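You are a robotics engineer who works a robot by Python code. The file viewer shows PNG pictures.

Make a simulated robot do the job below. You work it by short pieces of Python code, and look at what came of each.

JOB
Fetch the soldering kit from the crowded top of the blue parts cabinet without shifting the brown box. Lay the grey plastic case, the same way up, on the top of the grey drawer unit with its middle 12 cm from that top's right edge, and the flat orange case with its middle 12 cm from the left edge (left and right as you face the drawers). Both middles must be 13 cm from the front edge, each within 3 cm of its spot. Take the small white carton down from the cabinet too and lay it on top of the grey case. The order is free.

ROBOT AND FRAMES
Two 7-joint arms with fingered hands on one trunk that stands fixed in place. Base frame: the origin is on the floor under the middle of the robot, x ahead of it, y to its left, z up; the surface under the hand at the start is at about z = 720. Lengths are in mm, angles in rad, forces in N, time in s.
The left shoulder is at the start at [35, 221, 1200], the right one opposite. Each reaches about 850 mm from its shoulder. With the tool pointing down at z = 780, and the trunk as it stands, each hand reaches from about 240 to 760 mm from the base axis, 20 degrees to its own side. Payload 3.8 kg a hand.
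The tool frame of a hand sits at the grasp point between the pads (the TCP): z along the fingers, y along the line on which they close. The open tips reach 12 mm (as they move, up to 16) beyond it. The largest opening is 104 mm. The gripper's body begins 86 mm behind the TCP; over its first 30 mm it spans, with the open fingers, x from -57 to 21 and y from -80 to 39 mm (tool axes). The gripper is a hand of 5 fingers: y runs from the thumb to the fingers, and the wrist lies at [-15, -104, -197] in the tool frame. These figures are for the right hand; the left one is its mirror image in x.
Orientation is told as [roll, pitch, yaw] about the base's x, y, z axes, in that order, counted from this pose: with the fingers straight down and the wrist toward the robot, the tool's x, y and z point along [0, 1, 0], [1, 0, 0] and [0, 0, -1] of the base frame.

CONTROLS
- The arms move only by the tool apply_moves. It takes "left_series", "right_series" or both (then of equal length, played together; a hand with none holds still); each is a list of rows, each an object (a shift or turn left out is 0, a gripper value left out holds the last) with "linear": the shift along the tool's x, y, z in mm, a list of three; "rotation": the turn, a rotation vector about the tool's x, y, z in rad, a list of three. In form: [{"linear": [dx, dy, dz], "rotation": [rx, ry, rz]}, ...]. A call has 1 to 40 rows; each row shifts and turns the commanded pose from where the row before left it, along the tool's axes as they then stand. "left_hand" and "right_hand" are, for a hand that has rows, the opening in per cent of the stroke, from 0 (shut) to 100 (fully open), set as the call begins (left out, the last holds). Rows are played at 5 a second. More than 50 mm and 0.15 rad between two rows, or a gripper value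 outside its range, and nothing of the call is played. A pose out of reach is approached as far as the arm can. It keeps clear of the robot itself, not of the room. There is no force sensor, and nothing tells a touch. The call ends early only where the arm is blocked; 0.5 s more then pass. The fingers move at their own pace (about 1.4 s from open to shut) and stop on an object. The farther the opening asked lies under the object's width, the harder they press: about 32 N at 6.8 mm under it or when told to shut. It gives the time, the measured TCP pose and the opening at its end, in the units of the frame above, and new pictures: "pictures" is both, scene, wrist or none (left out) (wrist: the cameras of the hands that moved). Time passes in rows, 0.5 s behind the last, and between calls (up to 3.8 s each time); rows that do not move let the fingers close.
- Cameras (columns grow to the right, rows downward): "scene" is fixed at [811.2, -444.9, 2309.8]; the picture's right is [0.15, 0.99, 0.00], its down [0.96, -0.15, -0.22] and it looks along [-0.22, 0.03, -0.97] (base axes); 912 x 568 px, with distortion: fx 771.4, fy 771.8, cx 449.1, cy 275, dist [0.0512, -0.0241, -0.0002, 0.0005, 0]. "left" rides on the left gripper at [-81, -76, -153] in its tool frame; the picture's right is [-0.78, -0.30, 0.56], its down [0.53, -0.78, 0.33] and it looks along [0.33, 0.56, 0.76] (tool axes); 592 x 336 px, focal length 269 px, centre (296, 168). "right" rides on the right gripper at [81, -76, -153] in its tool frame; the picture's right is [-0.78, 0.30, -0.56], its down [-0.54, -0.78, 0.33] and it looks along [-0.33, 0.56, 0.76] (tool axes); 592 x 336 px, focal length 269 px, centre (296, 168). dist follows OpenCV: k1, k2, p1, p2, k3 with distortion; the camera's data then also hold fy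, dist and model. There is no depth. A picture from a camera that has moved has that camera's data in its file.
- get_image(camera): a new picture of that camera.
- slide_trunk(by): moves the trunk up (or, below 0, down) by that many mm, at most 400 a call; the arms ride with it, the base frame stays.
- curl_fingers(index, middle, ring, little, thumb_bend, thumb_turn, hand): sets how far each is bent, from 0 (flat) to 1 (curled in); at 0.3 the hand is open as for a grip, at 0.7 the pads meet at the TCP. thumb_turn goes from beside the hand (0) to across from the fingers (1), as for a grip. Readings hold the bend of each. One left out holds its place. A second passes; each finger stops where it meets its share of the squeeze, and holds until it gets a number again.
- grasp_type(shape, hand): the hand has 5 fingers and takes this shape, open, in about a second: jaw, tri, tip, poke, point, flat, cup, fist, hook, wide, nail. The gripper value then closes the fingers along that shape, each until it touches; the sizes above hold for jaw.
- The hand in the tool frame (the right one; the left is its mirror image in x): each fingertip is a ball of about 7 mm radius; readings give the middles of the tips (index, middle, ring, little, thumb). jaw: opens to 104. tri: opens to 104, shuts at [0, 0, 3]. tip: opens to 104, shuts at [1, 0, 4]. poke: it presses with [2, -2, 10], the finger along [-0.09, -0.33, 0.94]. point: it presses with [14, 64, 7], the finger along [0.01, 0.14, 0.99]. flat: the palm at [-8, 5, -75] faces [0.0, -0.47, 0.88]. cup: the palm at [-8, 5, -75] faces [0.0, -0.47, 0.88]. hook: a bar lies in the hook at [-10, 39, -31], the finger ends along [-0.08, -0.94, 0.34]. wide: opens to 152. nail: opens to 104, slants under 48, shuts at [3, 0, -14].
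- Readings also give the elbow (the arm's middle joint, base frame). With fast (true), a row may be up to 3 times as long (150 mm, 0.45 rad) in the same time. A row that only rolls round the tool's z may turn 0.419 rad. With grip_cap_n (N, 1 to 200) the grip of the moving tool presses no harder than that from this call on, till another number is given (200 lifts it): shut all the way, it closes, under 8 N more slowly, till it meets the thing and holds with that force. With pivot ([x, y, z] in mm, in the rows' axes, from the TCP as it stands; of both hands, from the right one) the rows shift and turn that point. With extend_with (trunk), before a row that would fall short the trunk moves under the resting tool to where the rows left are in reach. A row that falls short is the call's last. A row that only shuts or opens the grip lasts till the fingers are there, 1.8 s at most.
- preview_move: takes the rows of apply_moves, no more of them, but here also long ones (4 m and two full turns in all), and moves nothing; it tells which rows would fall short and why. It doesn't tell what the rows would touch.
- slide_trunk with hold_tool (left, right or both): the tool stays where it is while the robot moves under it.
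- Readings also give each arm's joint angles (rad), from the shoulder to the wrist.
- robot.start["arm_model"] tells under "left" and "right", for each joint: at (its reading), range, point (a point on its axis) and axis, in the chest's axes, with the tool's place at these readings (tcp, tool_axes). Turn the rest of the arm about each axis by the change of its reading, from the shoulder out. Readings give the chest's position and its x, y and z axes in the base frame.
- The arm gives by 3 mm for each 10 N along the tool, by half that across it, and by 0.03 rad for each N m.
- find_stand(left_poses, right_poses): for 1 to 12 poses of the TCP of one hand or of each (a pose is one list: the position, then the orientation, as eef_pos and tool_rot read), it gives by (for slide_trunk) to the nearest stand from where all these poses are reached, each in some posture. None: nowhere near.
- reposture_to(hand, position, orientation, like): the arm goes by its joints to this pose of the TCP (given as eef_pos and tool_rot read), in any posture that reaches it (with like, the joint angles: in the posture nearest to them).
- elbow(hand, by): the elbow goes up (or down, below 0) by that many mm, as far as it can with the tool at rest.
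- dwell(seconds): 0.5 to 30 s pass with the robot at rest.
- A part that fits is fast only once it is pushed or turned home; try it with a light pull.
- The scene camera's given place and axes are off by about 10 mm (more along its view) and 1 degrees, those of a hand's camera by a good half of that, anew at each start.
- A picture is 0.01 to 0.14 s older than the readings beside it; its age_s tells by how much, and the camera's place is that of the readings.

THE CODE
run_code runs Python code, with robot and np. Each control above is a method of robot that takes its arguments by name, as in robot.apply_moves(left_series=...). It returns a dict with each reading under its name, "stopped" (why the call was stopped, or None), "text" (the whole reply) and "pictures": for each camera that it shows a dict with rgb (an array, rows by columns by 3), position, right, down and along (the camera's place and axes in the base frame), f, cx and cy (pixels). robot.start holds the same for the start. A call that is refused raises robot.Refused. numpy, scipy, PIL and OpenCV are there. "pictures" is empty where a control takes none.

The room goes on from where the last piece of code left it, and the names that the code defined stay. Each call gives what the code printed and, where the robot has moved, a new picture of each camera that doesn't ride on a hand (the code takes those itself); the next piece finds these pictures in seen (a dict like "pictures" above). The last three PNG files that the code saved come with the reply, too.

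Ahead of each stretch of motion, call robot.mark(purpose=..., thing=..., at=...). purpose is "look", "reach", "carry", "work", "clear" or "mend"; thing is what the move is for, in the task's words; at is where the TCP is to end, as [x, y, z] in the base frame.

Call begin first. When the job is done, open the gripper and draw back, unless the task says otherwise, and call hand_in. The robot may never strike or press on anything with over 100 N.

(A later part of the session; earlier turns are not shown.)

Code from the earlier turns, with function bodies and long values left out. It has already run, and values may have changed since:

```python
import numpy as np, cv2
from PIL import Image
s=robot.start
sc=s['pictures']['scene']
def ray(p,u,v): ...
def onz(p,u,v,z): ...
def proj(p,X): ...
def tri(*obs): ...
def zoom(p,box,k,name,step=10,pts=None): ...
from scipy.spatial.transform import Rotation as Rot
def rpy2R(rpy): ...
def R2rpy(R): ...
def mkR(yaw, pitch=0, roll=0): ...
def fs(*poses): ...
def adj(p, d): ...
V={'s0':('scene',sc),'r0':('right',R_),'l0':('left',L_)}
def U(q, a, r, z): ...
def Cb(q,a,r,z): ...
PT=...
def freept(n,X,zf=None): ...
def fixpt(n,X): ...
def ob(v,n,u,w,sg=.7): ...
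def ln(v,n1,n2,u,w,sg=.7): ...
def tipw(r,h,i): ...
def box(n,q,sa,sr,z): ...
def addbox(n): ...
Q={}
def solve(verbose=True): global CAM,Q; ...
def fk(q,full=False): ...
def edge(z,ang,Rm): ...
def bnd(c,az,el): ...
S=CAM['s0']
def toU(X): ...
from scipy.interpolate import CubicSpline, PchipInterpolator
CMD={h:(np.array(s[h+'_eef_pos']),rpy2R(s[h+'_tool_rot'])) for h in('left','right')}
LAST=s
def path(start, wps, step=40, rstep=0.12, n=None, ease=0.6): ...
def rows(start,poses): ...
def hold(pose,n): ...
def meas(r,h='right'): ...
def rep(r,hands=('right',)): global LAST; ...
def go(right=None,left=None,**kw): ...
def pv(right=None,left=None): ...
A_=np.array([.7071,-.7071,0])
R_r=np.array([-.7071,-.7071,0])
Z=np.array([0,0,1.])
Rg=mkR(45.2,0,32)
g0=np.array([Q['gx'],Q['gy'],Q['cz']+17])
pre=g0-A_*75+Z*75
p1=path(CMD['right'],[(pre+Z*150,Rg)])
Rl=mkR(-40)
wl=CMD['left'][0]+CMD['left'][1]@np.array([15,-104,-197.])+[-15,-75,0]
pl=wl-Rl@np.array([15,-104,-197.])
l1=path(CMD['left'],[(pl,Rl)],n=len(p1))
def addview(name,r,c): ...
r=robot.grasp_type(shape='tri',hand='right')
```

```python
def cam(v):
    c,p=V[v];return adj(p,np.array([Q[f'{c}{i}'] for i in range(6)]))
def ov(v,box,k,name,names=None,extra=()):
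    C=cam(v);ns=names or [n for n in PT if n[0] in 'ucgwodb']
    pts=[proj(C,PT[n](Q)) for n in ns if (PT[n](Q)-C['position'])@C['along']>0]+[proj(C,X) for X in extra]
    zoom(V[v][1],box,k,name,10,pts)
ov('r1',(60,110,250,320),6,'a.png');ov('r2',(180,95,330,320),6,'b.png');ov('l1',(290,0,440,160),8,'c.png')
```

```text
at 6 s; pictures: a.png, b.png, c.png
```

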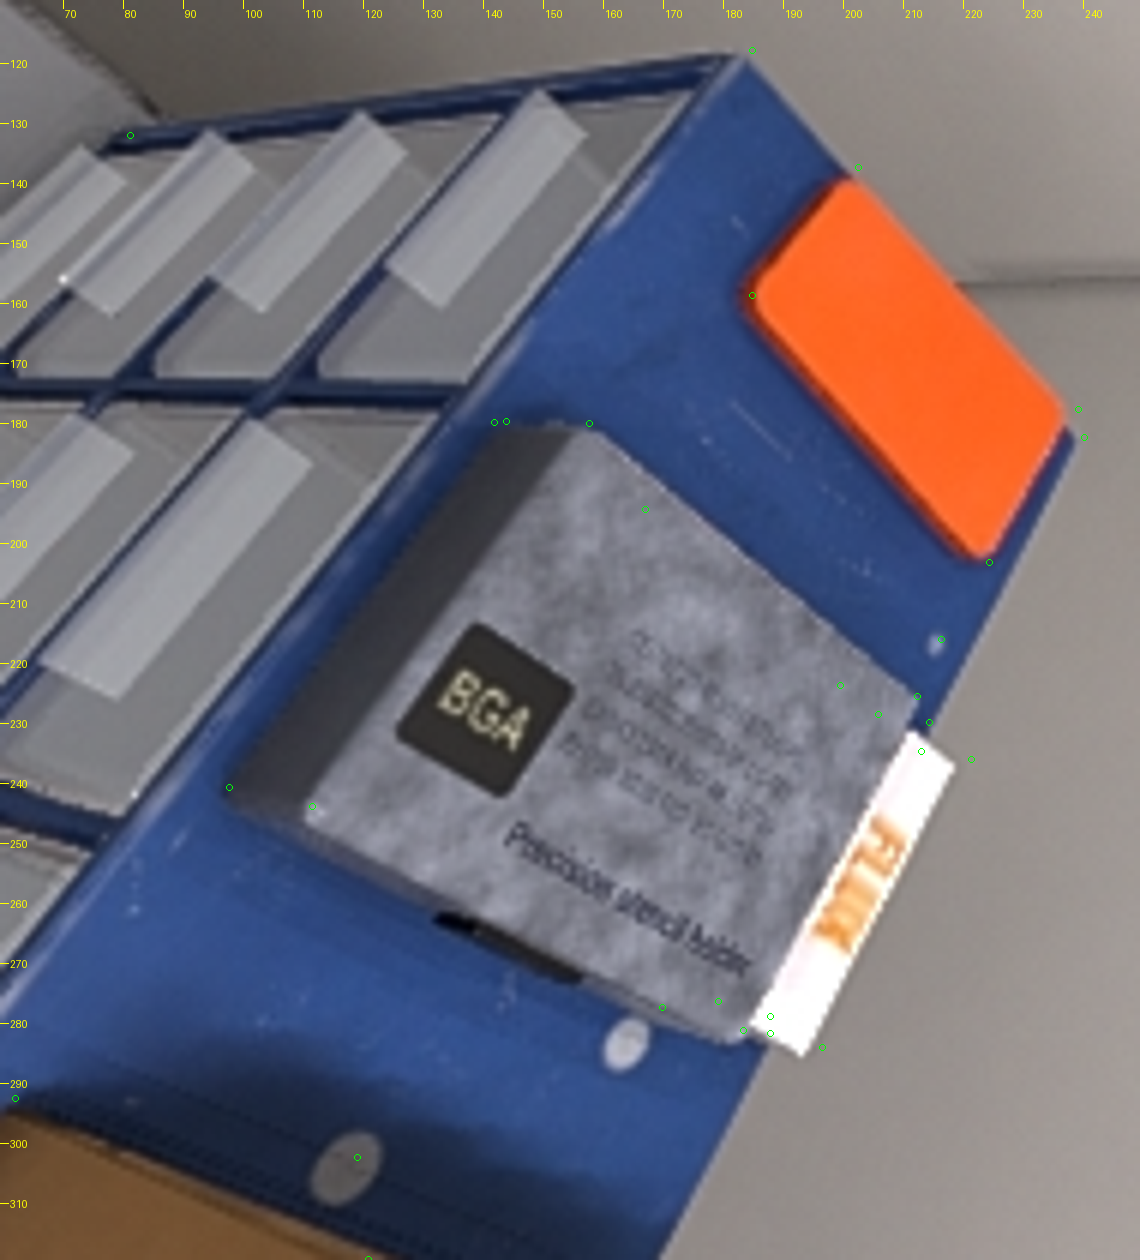

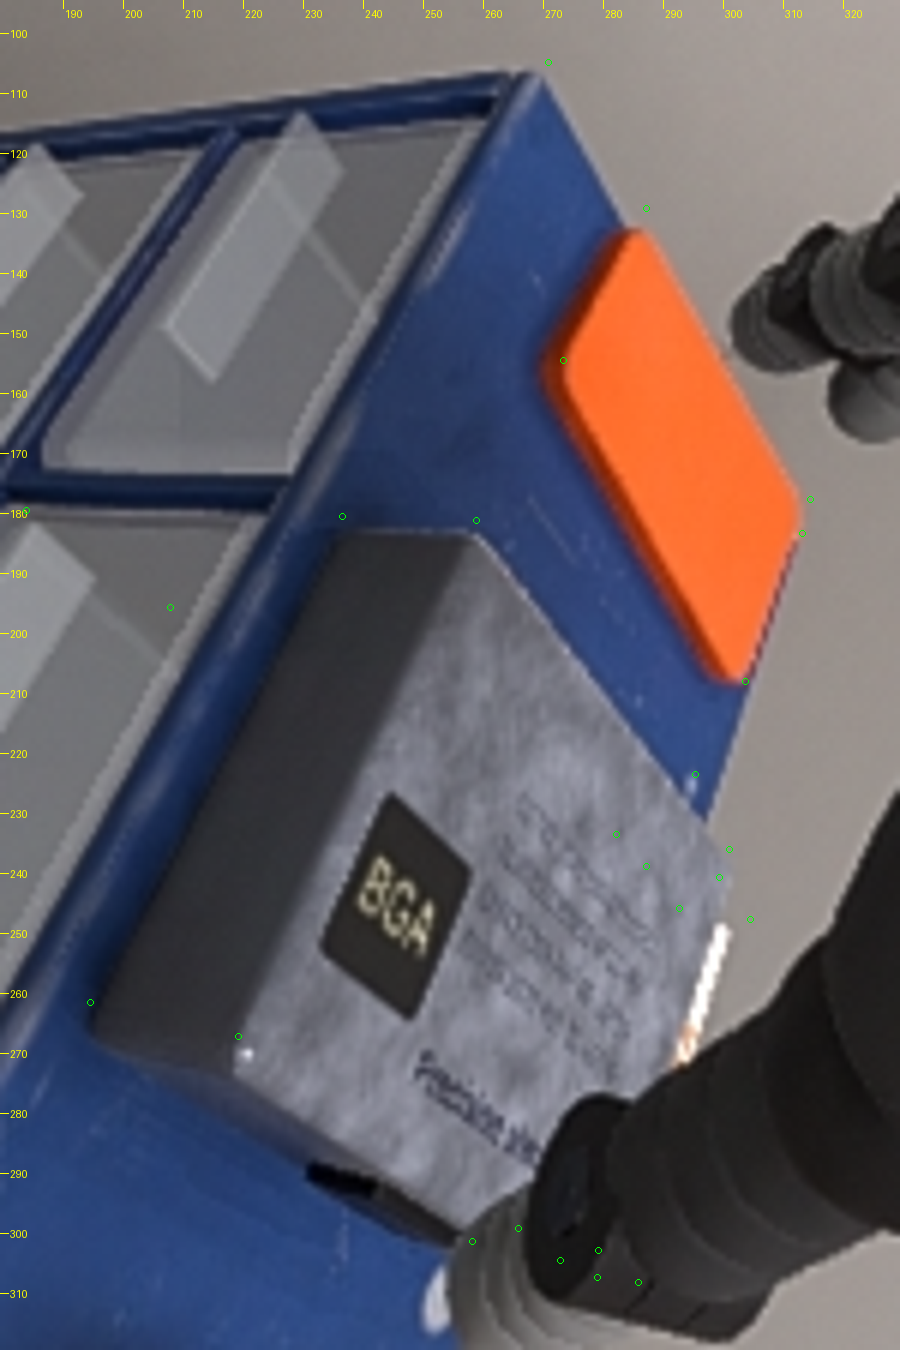

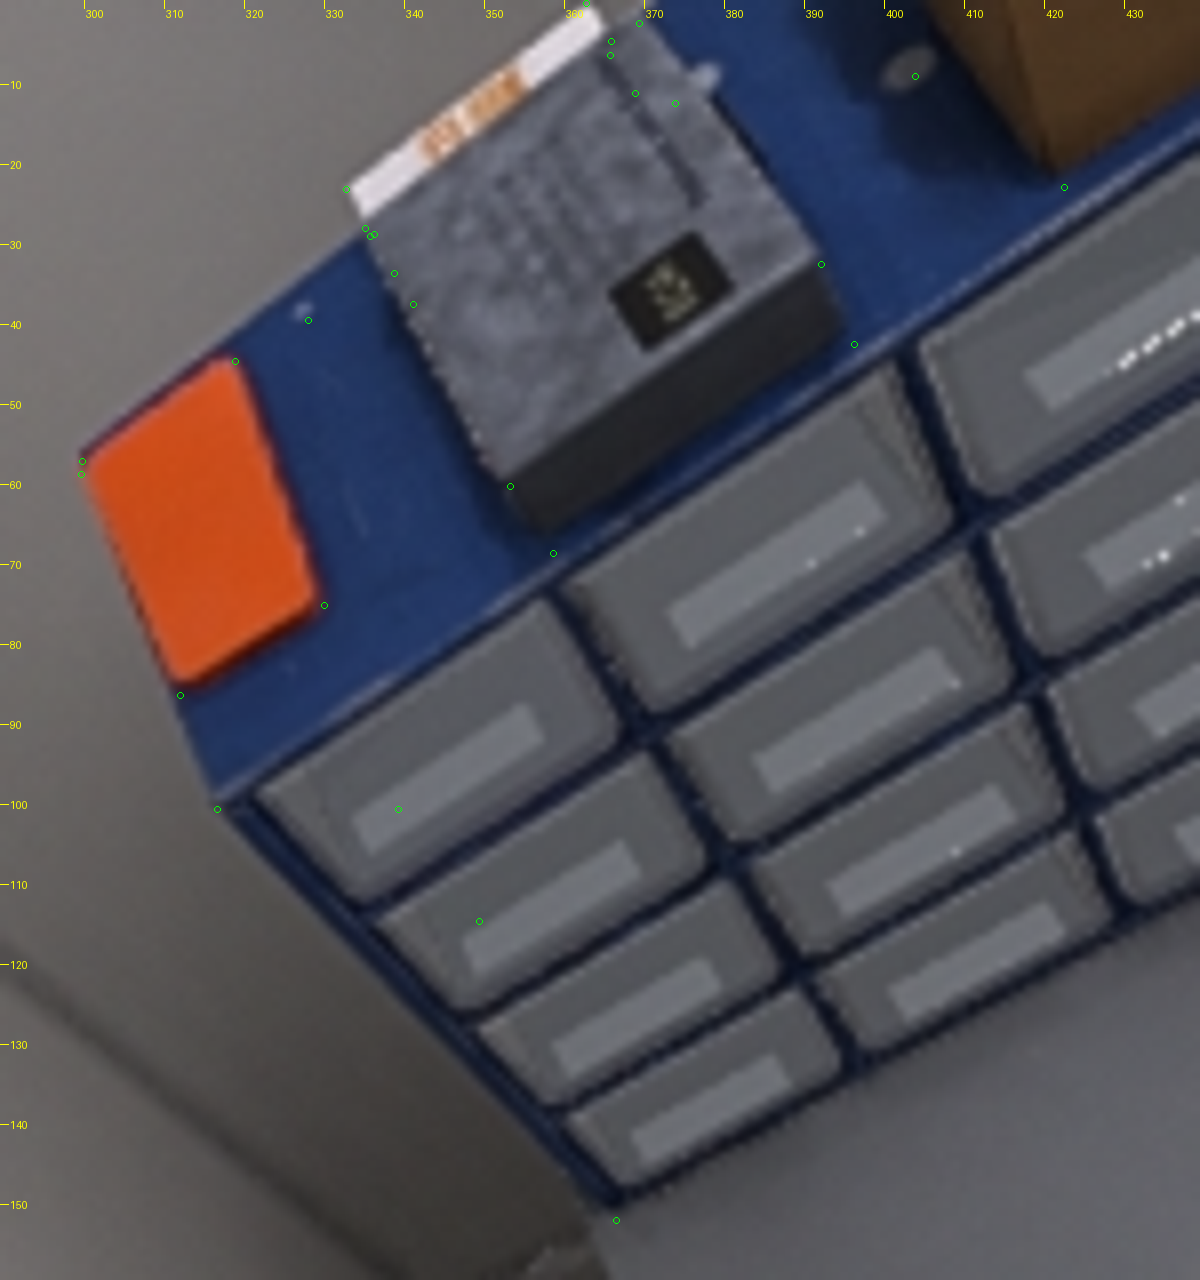

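```python
for a in [('cFL',182.5,118),('cBL',239,182),('d1',117.2,304.2,.4),('d2',215.4,216.5,.4),('gFL',156.5,180),('gFR',109.5,245.5),('gBR',182,284,1),('gBL',212,225.5,1),('gFLb',141,180.5,1),('gFRb',96,242.5,1),
  ('wFL',211.3,231,.5),('wBL',218.7,237.2,.5),('wBR',193,285.5,.5),('wFR',184,280.3,.5),('oFL',201,137.3),('oFR',183.3,159),('oBR',223,204),('oBL',238,177.3),('bFLb',60,294,1.5)]:ob('r1',*a)
ln('r1','cBL','cBR',169,319);ln('r1','cFL','cFR',61,277)
freept('d3',[650,-640],lambda q:q['cz']);ob('r1','d3',163.8,283.5,.4);ob('s0','d3',315.5,367,.8)
for a in [('cFL',268.5,105.5),('d2',294.6,225.3,.5),('gFL',258.5,182.7),('gFR',218,271.5,1.2),('gFLb',236,183,1),('gFRb',193.5,266,1.2),('oFL',285.5,130.5,1),('oFR',272.3,156),('oBR',302.5,210,1),('oBL',314.3,179,1)]:ob('r2',*a)
ln('r2','cFL','cFR',180,273);ln('r2','cBL','cBR',298,230);ln('r2','cFL','cBL',280,126)
for a in [('cFL',316,99.5),('cBL',299,56.3),('d1',403,8,.4),('d2',327.3,38.3,.4),('gFL',352.3,59),('gFR',391.5,31.3),('gFLb',357.5,67,1),('gFRb',395,41,1),('wBL',332.7,22.5),('cFLb',366,150.5),('oFL',311.5,85.5),('oFR',329.7,74),('oBR',318.3,43),('oBL',299,58),('bFLb',421.5,21.5)]:ob('l1',*a)
# label corners on the grey case
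for i,(a,b,c,d) in enumerate([((139,212.7),(244.7,226.2),(365.5,36),(375.3,329.7)),((155.5,224.5),(258.3,240),(376.2,28),(365.5,342)),((143,242.7),(248,265),(381,35),(355,334)),((125,231.5),(232.5,252.7),(370.3,43.5),(364.5,321))]):
    freept(f'k{i}',[620,-560],lambda q:q['cz']+q['gH']);ob('r1',f'k{i}',*a,.5);ob('r2',f'k{i}',*b,.5);ob('s0',f'k{i}',*d)
ob('s1','uFR',386,165.7)
solve()
ov('l1',(350,120,592,280),5,'a.png');ov('l2',(250,0,592,260),4,'b.png')
C=cam('r2');tips=[tipw(LAST,'right',i) for i in(0,1,4)]
zoom(V['r2'][1],(240,110,380,336),5,'c.png',10,[proj(C,t) for t in tips]);print([7*269/np.linalg.norm(t-C['position']) for t in tips])
```

```text
scene0 3.3±3.9; scene1 22.1±4.1; scene2 2.7±3.4; scene3 0.1±0.2; scene4 -0.5±0.2; scene5 -0.1±0.2; right0 -1.2±1.7; right1 -1.9±1.3; right2 1.7±1.7; right3 -0.4±0.2; right4 -0.1±0.1; right5 -0.0±0.1; left0 0.7±2.3; left1 -1.7±2.6; left2 -2.9±2.2; left3 -0.1±0.2; left4 -0.1±0.2; left5 0.1±0.2; ux 499.9±1.5; uy -206.6±1.3; uz 722.8±2.9; uth -44.8±0.2; uW 416.5±1.6; uD 544.4±1.9; ca 309.0±1.2; cl 9.2±1.0; cW 396.5±1.6; cD 157.1±0.9; cz 1020.0±1.8; cth 0.1±0.2; d1x 600.3±1.9; d1y -647.4±1.3; d2x 759.7±2.0; d2y -588.3±1.2; gx 655.0±1.7; gy -579.7±1.1; gth -44.7±0.3; gW 82.3±0.6; gL 113.4±0.9; gH 28.8±0.6; wx 714.6±2.0; wy -636.3±1.2; wth -46.7±0.4; wW 76.5±0.5; wL 20.0±0.6; wH 14.1±0.7; bx 557.0±2.1; by -690.1±1.5; bth -48.3±0.4; bW 98.4±1.4; bL 128.0±1.0; bH 99.1±3.9; oH 7.1±0.7; oFLx 736.3±1.7; oFLy -459.4±1.1; oFRx 701.3±1.7; oFRy -489.2±1.0; oBRx 772.2±2.0; oBRy -569.4±1.3; oBLx 813.9±2.0; oBLy -531.2±1.3; d3x 658.9±2.0; d3y -652.4±1.3; k0x 618.7±1.6; k0y -543.5±1.1; k1x 636.6±1.7; k1y -562.1±1.2; k2x 619.7±1.7; k2y -578.4±1.2; k3x 601.6±1.6; k3y -559.9±1.2
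res ('s0', 'cFL', 452, 380, 0.7) [ 0.1 -1.3]
res ('r0', 'gFLb', 294.5, 139, 1) [-0.9  2. ]
[np.float64(8.683390026338483), np.float64(8.365151128018873), np.float64(10.762450956737428)]
at 6 s; pictures: a.png, b.png, c.png
```

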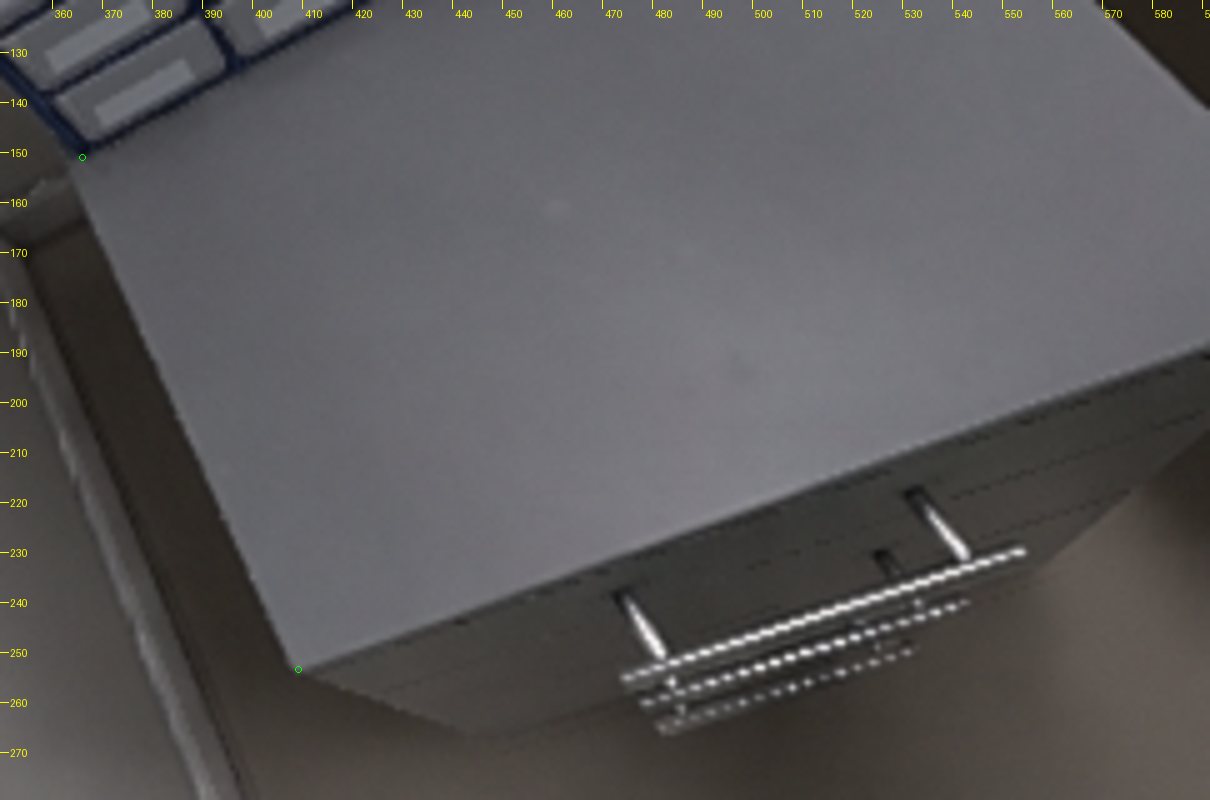

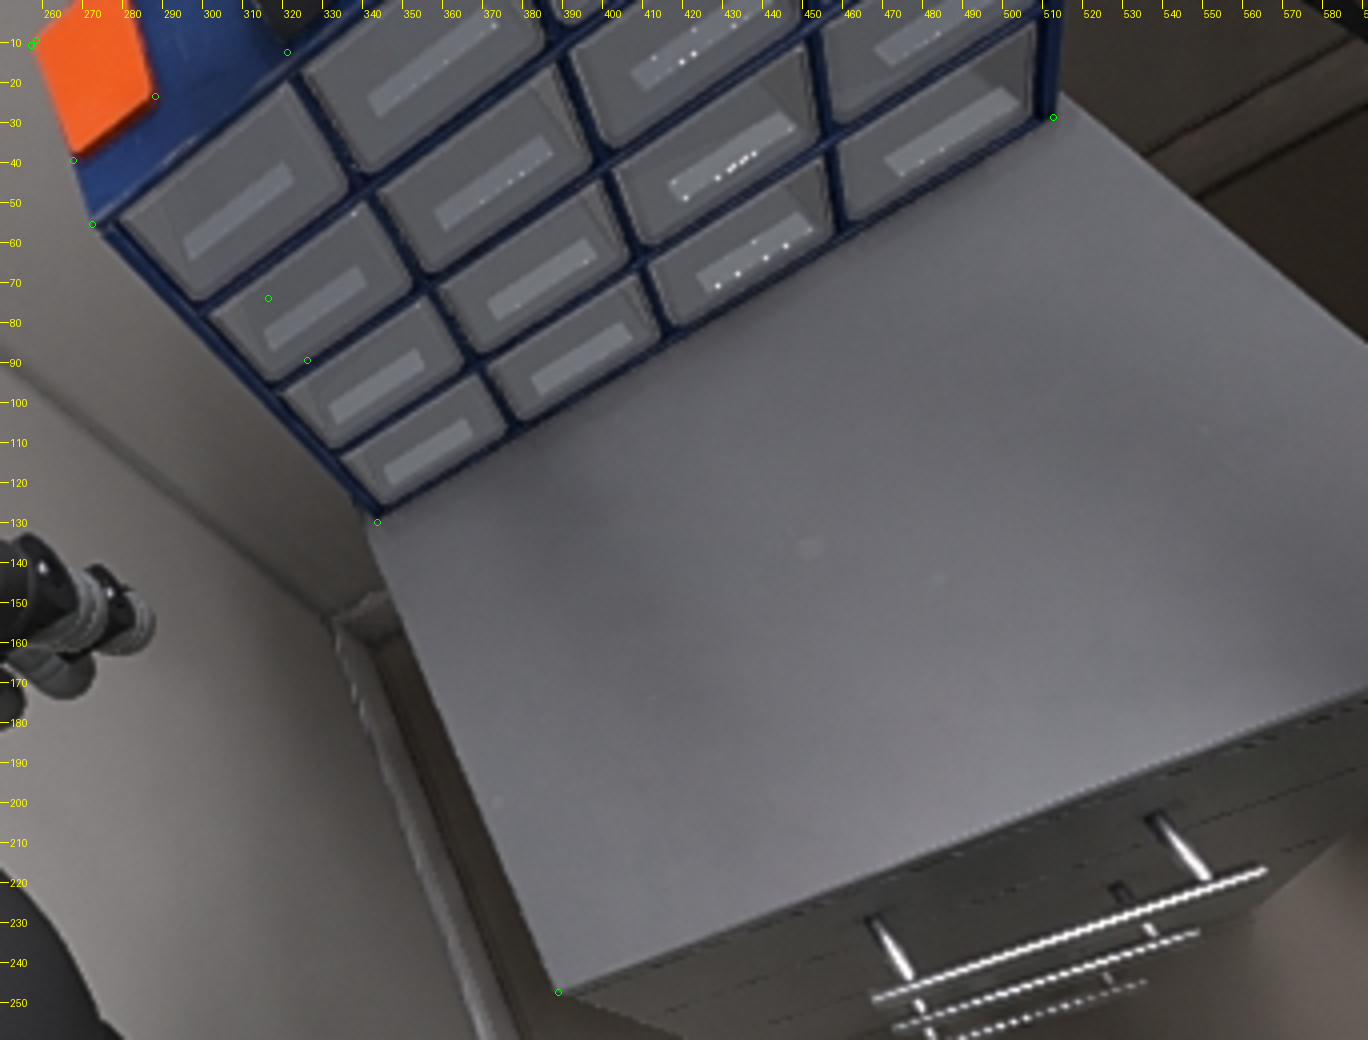

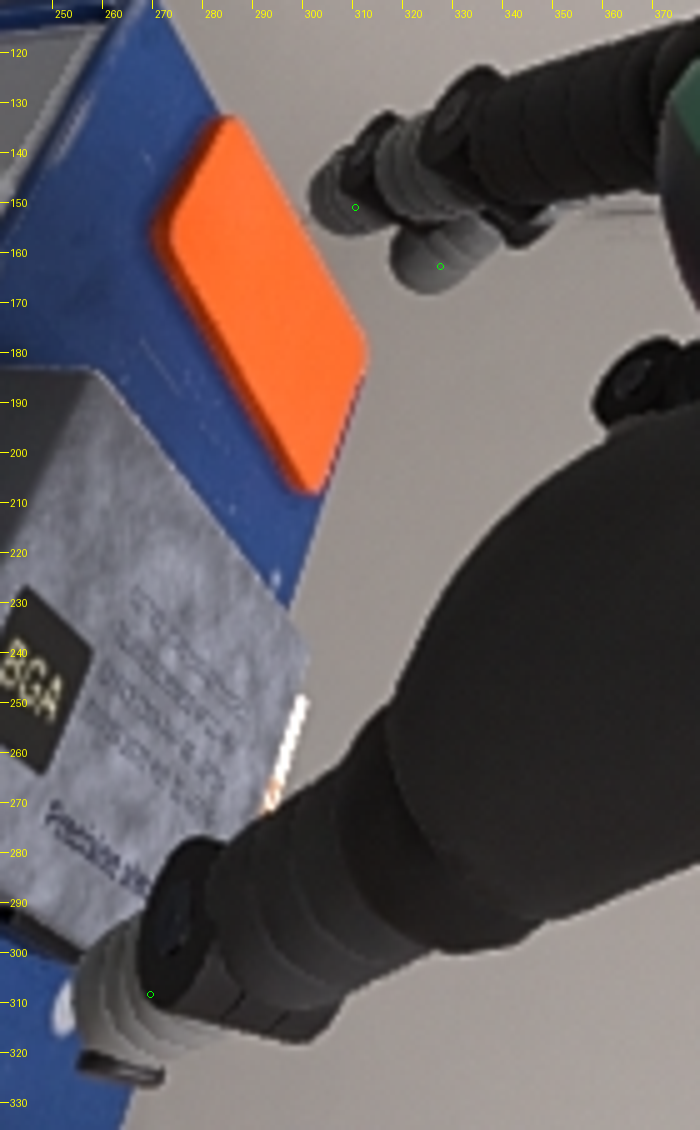

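```python
fixpt('T2i',tipw(LAST,'right',0));fixpt('T2m',tipw(LAST,'right',1));ob('r2','T2i',309.5,148.5,1.5);ob('r2','T2m',325.3,160.3,1.5)
ob('l1','uFL',408.5,254);ln('l1','uFL','uFR',590,189);ln('l1','uFR','uBR',569,120.5);ln('l1','uFR','uBR',591,141)
ob('l2','uFL',389,247.5);ob('l2','cFLb',344,129);ob('l2','cFRb',513,28.5,1);ob('l2','cFL',272.5,55);ln('l2','uFL','uFR',590,172);ln('l2','uFR','uBR',591,85);ln('l2','uFR','uBR',516,23.5)
solve()
g0=np.array([Q['gx'],Q['gy'],Q['cz']+20])-3*A_
p2=path(CMD['right'],[(g0-A_*14+Z*26,Rg),(g0,Rg)],step=28)
print(g0,len(p2));pv(p2)
```

```text
scene0 1.8±3.5; scene1 22.8±3.8; scene2 1.7±3.1; scene3 0.2±0.2; scene4 -0.4±0.2; scene5 -0.0±0.2; right0 -0.3±1.0; right1 -0.7±0.9; right2 0.5±1.4; right3 -0.3±0.1; right4 -0.1±0.1; right5 0.0±0.1; left0 0.6±1.8; left1 -1.3±2.1; left2 -3.6±1.7; left3 0.0±0.2; left4 -0.0±0.2; left5 0.0±0.1; ux 499.6±1.2; uy -207.0±0.9; uz 724.9±2.1; uth -44.9±0.2; uW 416.0±1.3; uD 544.2±1.8; ca 309.1±1.0; cl 9.3±0.9; cW 396.5±1.3; cD 156.9±0.9; cz 1021.3±1.2; cth 0.1±0.2; d1x 599.6±1.7; d1y -648.1±1.0; d2x 759.1±1.8; d2y -589.0±0.9; gx 654.4±1.5; gy -580.4±0.9; gth -44.7±0.3; gW 82.3±0.5; gL 113.4±0.9; gH 28.8±0.6; wx 714.0±1.8; wy -636.9±0.9; wth -46.7±0.4; wW 76.5±0.5; wL 20.0±0.5; wH 14.1±0.7; bx 556.3±1.8; by -690.7±1.3; bth -48.4±0.4; bW 98.4±1.4; bL 128.0±0.9; bH 98.8±3.9; oH 7.0±0.7; oFLx 735.8±1.6; oFLy -460.1±0.9; oFRx 700.8±1.6; oFRy -489.9±0.8; oBRx 771.6±1.9; oBRy -570.1±1.1; oBLx 813.4±1.9; oBLy -531.9±1.1; d3x 658.3±1.8; d3y -653.0±1.1; k0x 618.1±1.4; k0y -544.3±0.9; k1x 636.0±1.5; k1y -562.9±0.9; k2x 619.1±1.5; k2y -579.2±1.0; k3x 601.0±1.5; k3y -560.8±0.9
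res ('s0', 'cFL', 452, 380, 0.7) [ 0.1 -1.4]
res ('r0', 'gFLb', 294.5, 139, 1) [-0.9  1.9]
[ 652.3 -578.3 1041.3] 5
every row is in reach
right fingertips at the last pose, as now bent (base frame): [[688.0, -534.0, 1034.0], [700.0, -544.0, 1043.0], [642.0, -579.0, 1099.0], [646.0, -586.0, 1109.0], [611.0, -622.0, 1040.0]]
at 6 s; pictures: scene
```

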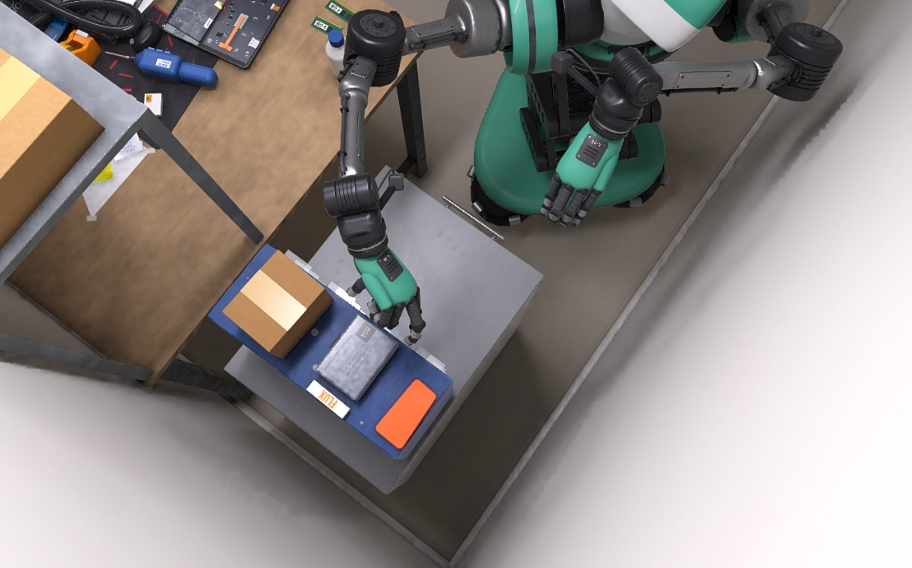

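```python
robot.mark(purpose='reach',thing='grey plastic case',at=[float(x) for x in g0])
r=go(p2,pictures='wrist');addview('r3',r,'right')
ov('r3',(180,60,480,336),4,'a.png')
```

```text
t 7.4 stopped None
right [ 652.6 -579.3 1041.9] err [ 0.3 -1.   0.6] [-0.1 -0.1 -0.1] w 101.8 elbow [220.8, -462.8, 1137.9] U [ -16.8  378.  1137.9] q [-0.497, 2.086, 0.857, 0.848, 2.239, -1.073, -1.347]
at 7 s; pictures: scene, a.png
```

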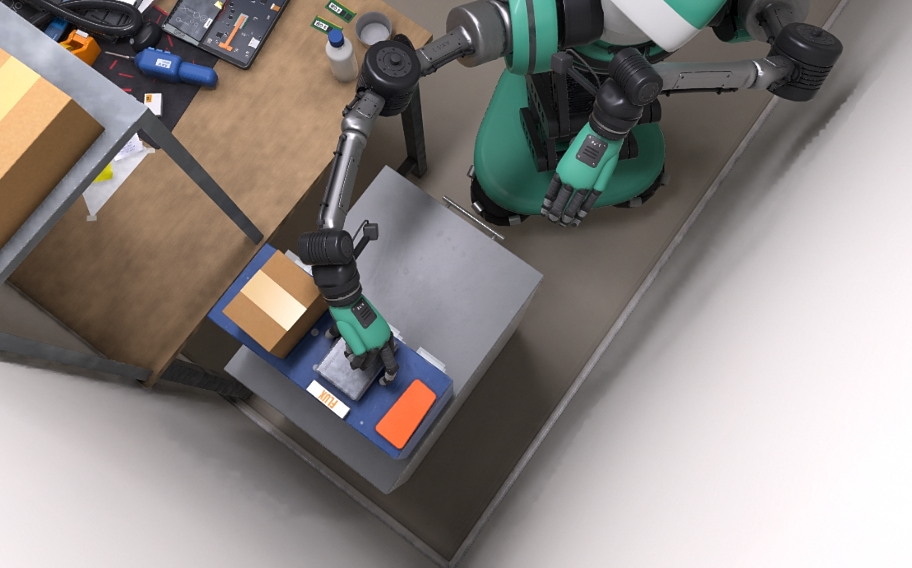

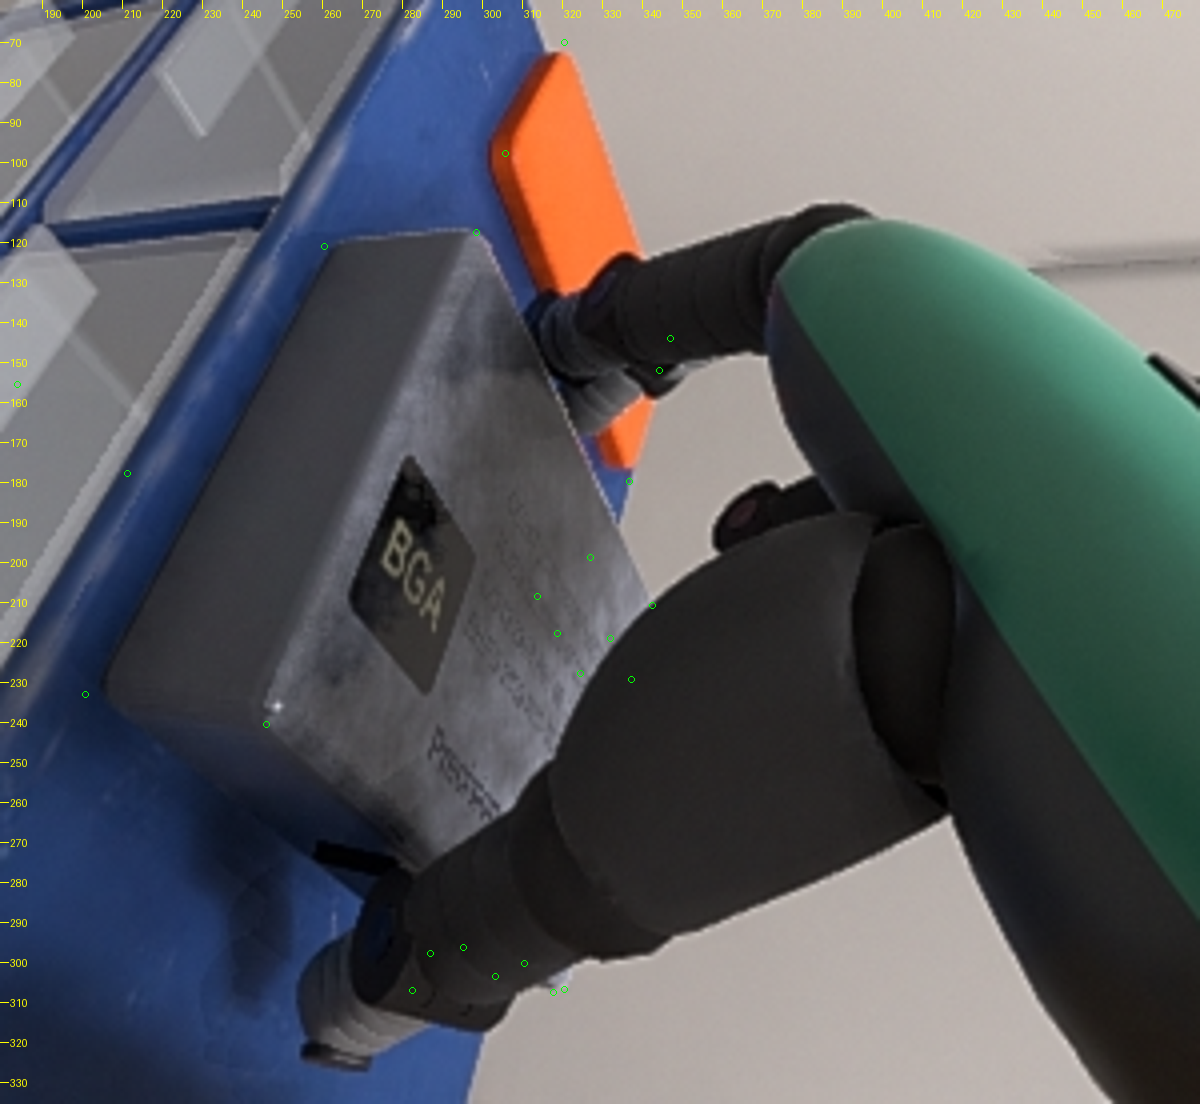

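```python
r=go(hold(CMD['right'],1),right_hand=0,grip_cap_n=20,pictures='wrist');addview('r4',r,'right')
print(r['right_fingertips'],r['right_bend'],[tipw(r,'right',i) for i in(0,1,4)])
ov('r4',(180,60,480,336),4,'a.png',['gFL','gFR','gFLb','gFRb'])
```

```text
t 8.7 stopped None
right [ 652.3 -579.4 1041.4] err [ 0.  -1.1  0.1] [-0.2 -0.1 -0.1] w 81.3 elbow [218.2, -462.3, 1131.7] U [ -19.   379.5 1131.7] q [-0.496, 2.084, 0.857, 0.852, 2.238, -1.072, -1.346]
[[10.0, 47.5, 4.1], [-9.2, 47.1, 3.3], [-24.7, -6.2, -56.2], [-35.4, -7.5, -61.7], [-0.2, -49.7, 2.3]] [0.39, 0.39, 0.95, 0.96, 0.38, 0.98] [array([ 681.4, -541.3, 1032.5]), array([ 692.3, -552.8, 1043.4]), array([ 618.2, -615.6, 1039.7])]
at 9 s; pictures: scene, a.png
```

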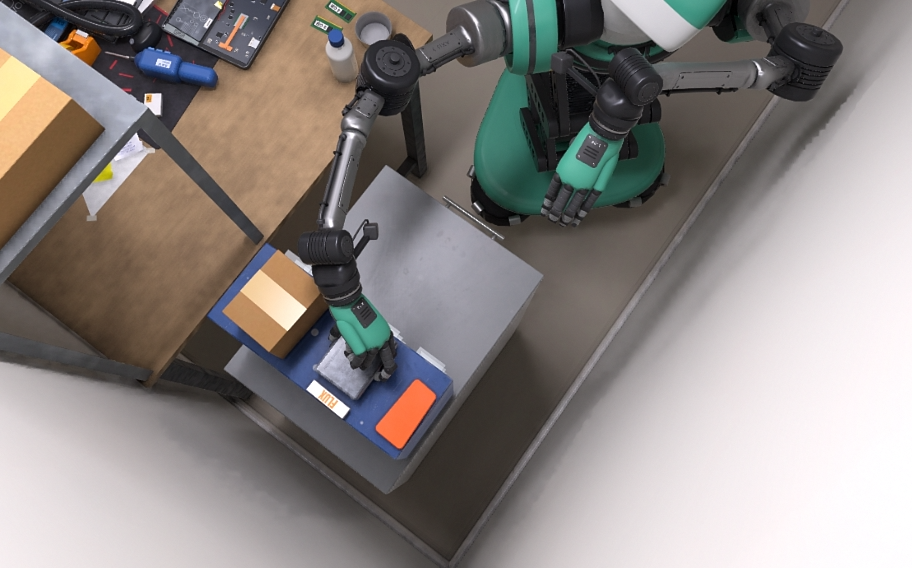

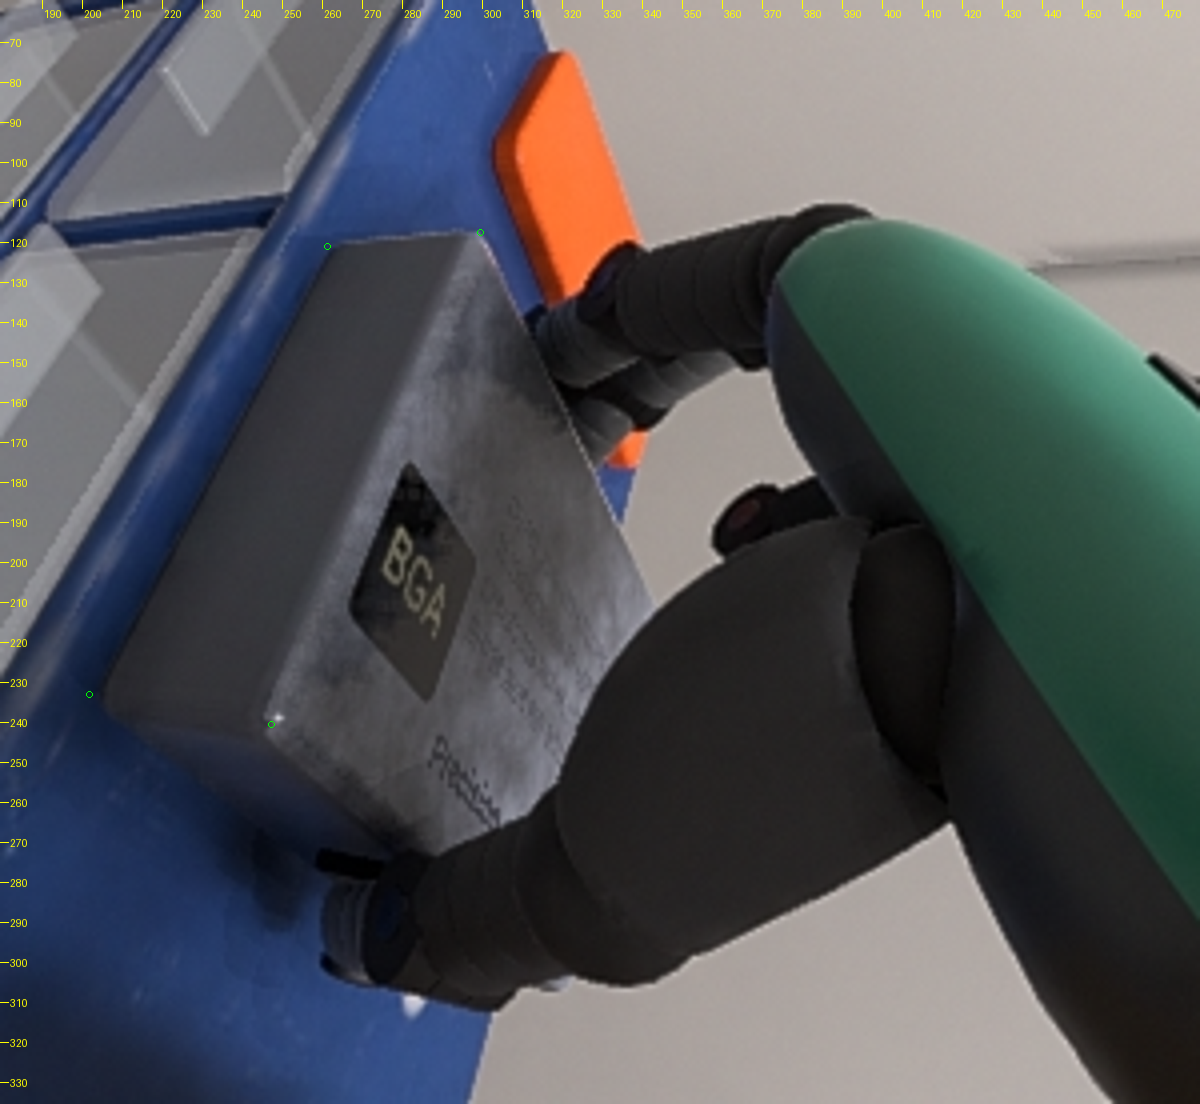

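```python
def chest(r): return np.array(r['chest position']),np.array(r['chest axes']).T
def ikpath(r,poses,q=None):
    c,Rc=chest(r);q=np.array(r['right_joint angles'] if q is None else q,float);out=[]
    for p,R in poses:
        pt,Rt=Rc.T@(p-c),Rc.T@R
        for it in range(25):
            p0,Rr=fk(q);e=np.r_[(pt-p0)/300,Rot.from_matrix(Rt@Rr.T).as_rotvec()]
            if np.linalg.norm(e)<1e-3:break
            J=np.zeros((6,7))
            for i in range(7):
                dq=q.copy();dq[i]+=1e-4;p1_,R1=fk(dq);J[:,i]=np.r_[(p1_-p0)/300,Rot.from_matrix(R1@Rr.T).as_rotvec()]/1e-4
            q=q+J.T@np.linalg.solve(J@J.T+1e-4*np.eye(6),e)*.7
        pts=fk(q,True)[2];out.append((q.copy(),c+Rc@pts[3],c+Rc@pts[5],np.linalg.norm(e)))
    return out
print('post base',tri((cam('s0'),256,243),(cam('l1'),578,39.5)))
gt=U(Q,130-3,Q['uW']-120,Q['uz']+20);print(gt)
gs=CMD['right'][0]
p3=path(CMD['right'],[(gs+Z*28-A_*6,Rg),(gs+Z*40-A_*95,Rg),(gs-A_*185+R_r*15-Z*10,Rg),(gt+Z*140+A_*20-R_r*30,Rg),(gt+Z*40,Rg)],step=42,ease=.75)
print(len(p3));pv(p3)
for (p,R),(q,e,w,err) in zip(p3,ikpath(LAST,p3)): print(toU(p),'elbow',e,toU(e),'wrist',toU(w),np.round(q*57.3),round(err,3))
```

```text
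post base (array([ 334.9, -797.2,  721.9]), [2.1, 2.1])
[ 380.5 -506.3  744.9]
14
every row is in reach
right fingertips at the last pose, as now bent (base frame): [[409.0, -470.0, 777.0], [420.0, -480.0, 786.0], [369.0, -506.0, 845.0], [373.0, -511.0, 856.0], [347.0, -543.0, 782.0]]
[ 368.4  155.2 1058. ] elbow [ 223.2 -459.8 1139. ] [ -17.2  374.2 1139. ] wrist [ 276.9  259.8 1233.2] [-28. 121.  50.  46. 129. -64. -77.] 0.0
[ 341.8  154.6 1076.2] elbow [ 198.5 -470.1 1143.1] [ -27.4  398.9 1143.1] wrist [ 250.4  259.2 1251.3] [-20. 118.  47.  56. 123. -64. -70.] 0.001
[ 299.9  154.1 1080.5] elbow [ 163.6 -487.  1131.8] [ -40.2  435.5 1131.8] wrist [ 208.4  258.7 1255.8] [ -9. 111.  44.  71. 115. -65. -61.] 0.0
[ 258.1  156.1 1078.9] elbow [ 138.1 -500.2 1108.8] [ -48.9  462.9 1108.8] wrist [ 166.6  260.7 1254.2] [ -1. 104.  43.  84. 107. -68. -52.] 0.0
[ 219.9  158.3 1061.5] elbow [ 121.5 -510.3 1071.2] [ -53.6  481.8 1071.2] wrist [ 128.4  262.9 1236.8] [  5.  95.  42.  96.  99. -72. -45.] 0.0
[ 188.5  167.2 1035.3] elbow [ 111.  -513.9 1021.2] [ -58.5  491.8 1021.2] wrist [  97.   271.8 1210.7] [  8.  85.  44. 107.  91. -78. -41.] 0.0
[ 171.4  190.1 1004.6] elbow [ 100.8 -507.1  965.3] [-70.5 494.1 965.3] wrist [  79.8  294.7 1179.9] [  8.  73.  47. 114.  85. -84. -42.] 0.0
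[162.5 214.8 971.6] elbow [  87.  -492.5  918.9] [-90.6 493.6 918.9] wrist [  71.   319.3 1147. ] [  5.  63.  52. 118.  81. -88. -47.] 0.0
[156.7 238.3 937.1] elbow [  69.1 -473.5  882.3] [-116.7  492.7  882.3] wrist [  65.1  342.9 1112.5] [  2.  55.  55. 121.  78. -89. -52.] 0.0
[150.5 258.9 900.9] elbow [  48.6 -451.1  853.3] [-147.   491.4  853.3] wrist [  59.   363.5 1076.2] [ -2.  47.  58. 123.  76. -89. -58.] 0.0
[142.  274.5 862.7] elbow [  26.6 -425.9  830.5] [-180.4  489.   830.5] wrist [  50.4  379.1 1038. ] [ -5.  39.  59. 125.  74. -87. -64.] 0.0
[134.1 287.  823.2] elbow [   5.7 -399.8  814. ] [-213.6  485.3  814. ] wrist [ 42.5 391.7 998.6] [ -9.  33.  59. 126.  73. -85. -70.] 0.0
[128.8 294.  795. ] elbow [  -7.2 -382.   805.6] [-235.4  481.8  805.6] wrist [ 37.3 398.6 970.5] [-11.  28.  58. 126.  71. -82. -74.] 0.001
[127.  296.  784.9] elbow [ -11.4 -375.8  803.2] [-242.7  480.4  803.2] wrist [ 35.5 400.6 960.4] [-11.  27.  58. 125.  71. -81. -75.] 0.001
at 9 s; pictures: scene
```

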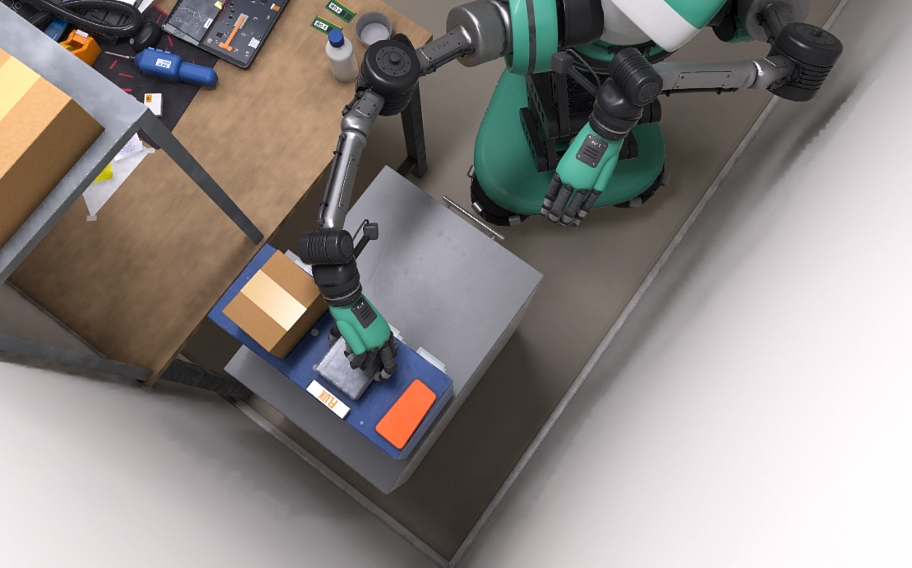

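```python
o=ikpath(s,p1);print(np.round(o[-1][0]*1000),o[-1][1],'actual -552 2182 738 922 2272 -1084 -1211 [165.3,-447.5,1333.7]')
o=ikpath(LAST,p2,q=[-0.168, 1.993, 0.801, 1.168, 2.033, -1.183, -1.073]);print(np.round(o[-1][0]*1000),o[-1][1],'actual -497 2086 857 848 2239 -1073 -1347 [220.8,-462.8,1137.9]')
S=cam('s0')
for n,u,v,z in[('bottle base',344,68,725),('cap',335,35,865),('mug rim',373.5,27,800),('mug rim',373.5,27,770),('desk',431,36,725)]:
    X=onz(S,u,v,z);print(n,X,toU(X))
for yw in(20,0,-45):
    Rp=mkR(yw,0,32)
    pp=path(CMD['right'],[(gs+Z*28-A_*6,Rg),(gs+Z*40-A_*95,Rg),(gs-A_*195+R_r*15-Z*10,mkR(45+(yw-45)*.3,0,32)),(gt+Z*140+A_*20-R_r*30,mkR(45+(yw-45)*.8,0,32)),(gt+Z*40,Rp),(gt,Rp)],step=42,ease=.75)
    print(yw)
    for (p,R),(q,e,w,err) in list(zip(pp,ikpath(LAST,pp)))[4::2]: print(toU(p),'elbow',e,toU(e),'wrist',toU(w),np.round(q*57.3),round(err,3))
zoom(seen['scene'],(300,0,460,120),7,'a.png')
```

```text
[ -557.  2188.   735.   915.  2278. -1079. -1214.] [ 164.1 -447.4 1334.5] actual -552 2182 738 922 2272 -1084 -1211 [165.3,-447.5,1333.7]
[ -496.  2087.   856.   849.  2242. -1075. -1345.] [ 219.9 -464.3 1132.9] actual -497 2086 857 848 2239 -1073 -1347 [220.8,-462.8,1137.9]
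bottle base [ -35.2 -561.8  725. ] [-128.2  628.9  725. ]
cap [ -34.  -560.7  865. ] [-128.1  627.2  865. ]
mug rim [ -79.3 -481.7  800. ] [-216.   603.3  800. ]
mug rim [ -97.6 -482.4  770. ] [-228.4  616.7  770. ]
desk [ -82.9 -358.4  725. ] [-305.6  518.5  725. ]
20
[ 217.   157.6 1063.7] elbow [ 121.2 -510.2 1072.4] [ -53.9  481.9 1072.4] wrist [ 120.2  257.4 1239. ] [  6.  95.  42.  98.  96. -72. -41.] 0.0
[ 164.2  186.9 1009. ] elbow [ 103.2 -508.6  972.4] [-67.7 493.5 972.4] wrist [  55.6  273.6 1184.4] [  8.  75.  46. 118.  77. -85. -29.] 0.0
[154.4 236.3 940.5] elbow [  70.5 -476.3  887.1] [-113.7  493.8  887.1] wrist [  37.1  311.1 1115.9] [  1.  56.  53. 128.  65. -89. -33.] 0.0
[142.1 274.  865.5] elbow [  20.9 -426.5  833. ] [-184.   493.4  833. ] wrist [  18.5  337.8 1040.8] [ -8.  40.  55. 134.  56. -85. -39.] 0.0
[127.  296.  785.3] elbow [ -26.8 -369.4  806.3] [-258.1  486.7  806.3] wrist [ -0.4 351.7 960.7] [-15.  26.  52. 135.  47. -74. -44.] 0.0
[127.  296.  744.9] elbow [ -37.5 -351.   800.9] [-278.6  481.3  800.9] wrist [ -0.4 351.7 920.4] [-17.  22.  48. 133.  44. -68. -47.] 0.001
0
[ 217.   157.6 1063.7] elbow [ 121.3 -510.  1073.6] [ -54.   481.7 1073.6] wrist [ 116.2  253.4 1239. ] [  6.  96.  41.  99.  94. -72. -37.] 0.0
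[ 164.2  186.9 1009. ] elbow [ 105.3 -510.3  981.8] [-65.1 493.2 981.8] wrist [  44.6  257.8 1184.4] [  9.  77.  44. 120.  72. -86. -19.] 0.0
[154.4 236.3 940.5] elbow [  74.5 -483.6  900.4] [-105.7  496.1  900.4] wrist [  23.4  283.1 1115.9] [  1.  59.  49. 131.  56. -92. -18.] 0.0
[142.1 274.  865.5] elbow [  25.4 -442.2  849.1] [-169.7  501.5  849.1] wrist [   5.3  298.8 1040.8] [ -9.  45.  50. 137.  41. -88. -16.] 0.0
[127.  296.  785.3] elbow [ -23.2 -396.2  824.5] [-236.6  503.1  824.5] wrist [-11.8 304.8 960.7] [-18.  33.  44. 139.  27. -78. -14.] 0.0
[127.  296.  744.9] elbow [ -35.7 -381.1  819.6] [-256.1  501.2  819.6] wrist [-11.8 304.8 920.4] [-20.  29.  40. 136.  22. -71. -14.] 0.001
-45
[ 228.   157.3 1070.5] elbow [ 125.  -507.4 1086.5] [ -53.2  477.3 1086.5] wrist [ 125.3  250.9 1245.8] [  5.  98.  41.  96.  95. -71. -38.] 0.0
[ 189.9  162.  1046.6] elbow [ 117.3 -512.4 1056.6] [ -55.1  486.2 1056.6] wrist [  68.3  229.4 1221.9] [  8.  92.  40. 111.  79. -78. -15.] 0.0
[ 167.   180.9 1016.9] elbow [ 113.4 -513.9 1029.1] [ -56.8  490.  1029.1] wrist [  33.1  218.4 1192.2] [  8.  87.  40. 120.  67. -88.   0.] 0.0
[158.2 210.1 979.4] elbow [ 107.4 -512.3  997.1] [-62.2 493.2 997.1] wrist [  19.3  215.7 1154.7] [  5.  80.  39. 126.  55. -96.  11.] 0.0
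[154.6 240.9 934.2] elbow [  97.  -507.8  967.6] [-72.7 497.3 967.6] wrist [  18.1  214.3 1109.5] [   1.   75.   38.  130.   44. -102.   20.] 0.0
[146.1 267.6 881.1] elbow [  84.1 -502.2  946.3] [-85.7 502.4 946.3] wrist [  19.4  210.4 1056.4] [  -5.   71.   34.  131.   33. -106.   31.] 0.0
[131.4 289.9 823.3] elbow [  74.6 -497.7  933.6] [-95.6 505.9 933.6] wrist [ 21.2 205.  998.6] [  -8.   68.   27.  130.   26. -110.   45.] 0.0
[127. 296. 755.] elbow [  67.4 -493.4  923.5] [-103.8  508.   923.5] wrist [ 22.7 204.  930.5] [ -11.   67.   17.  127.   20. -105.   53.] 0.001
at 9 s; pictures: a.png
```

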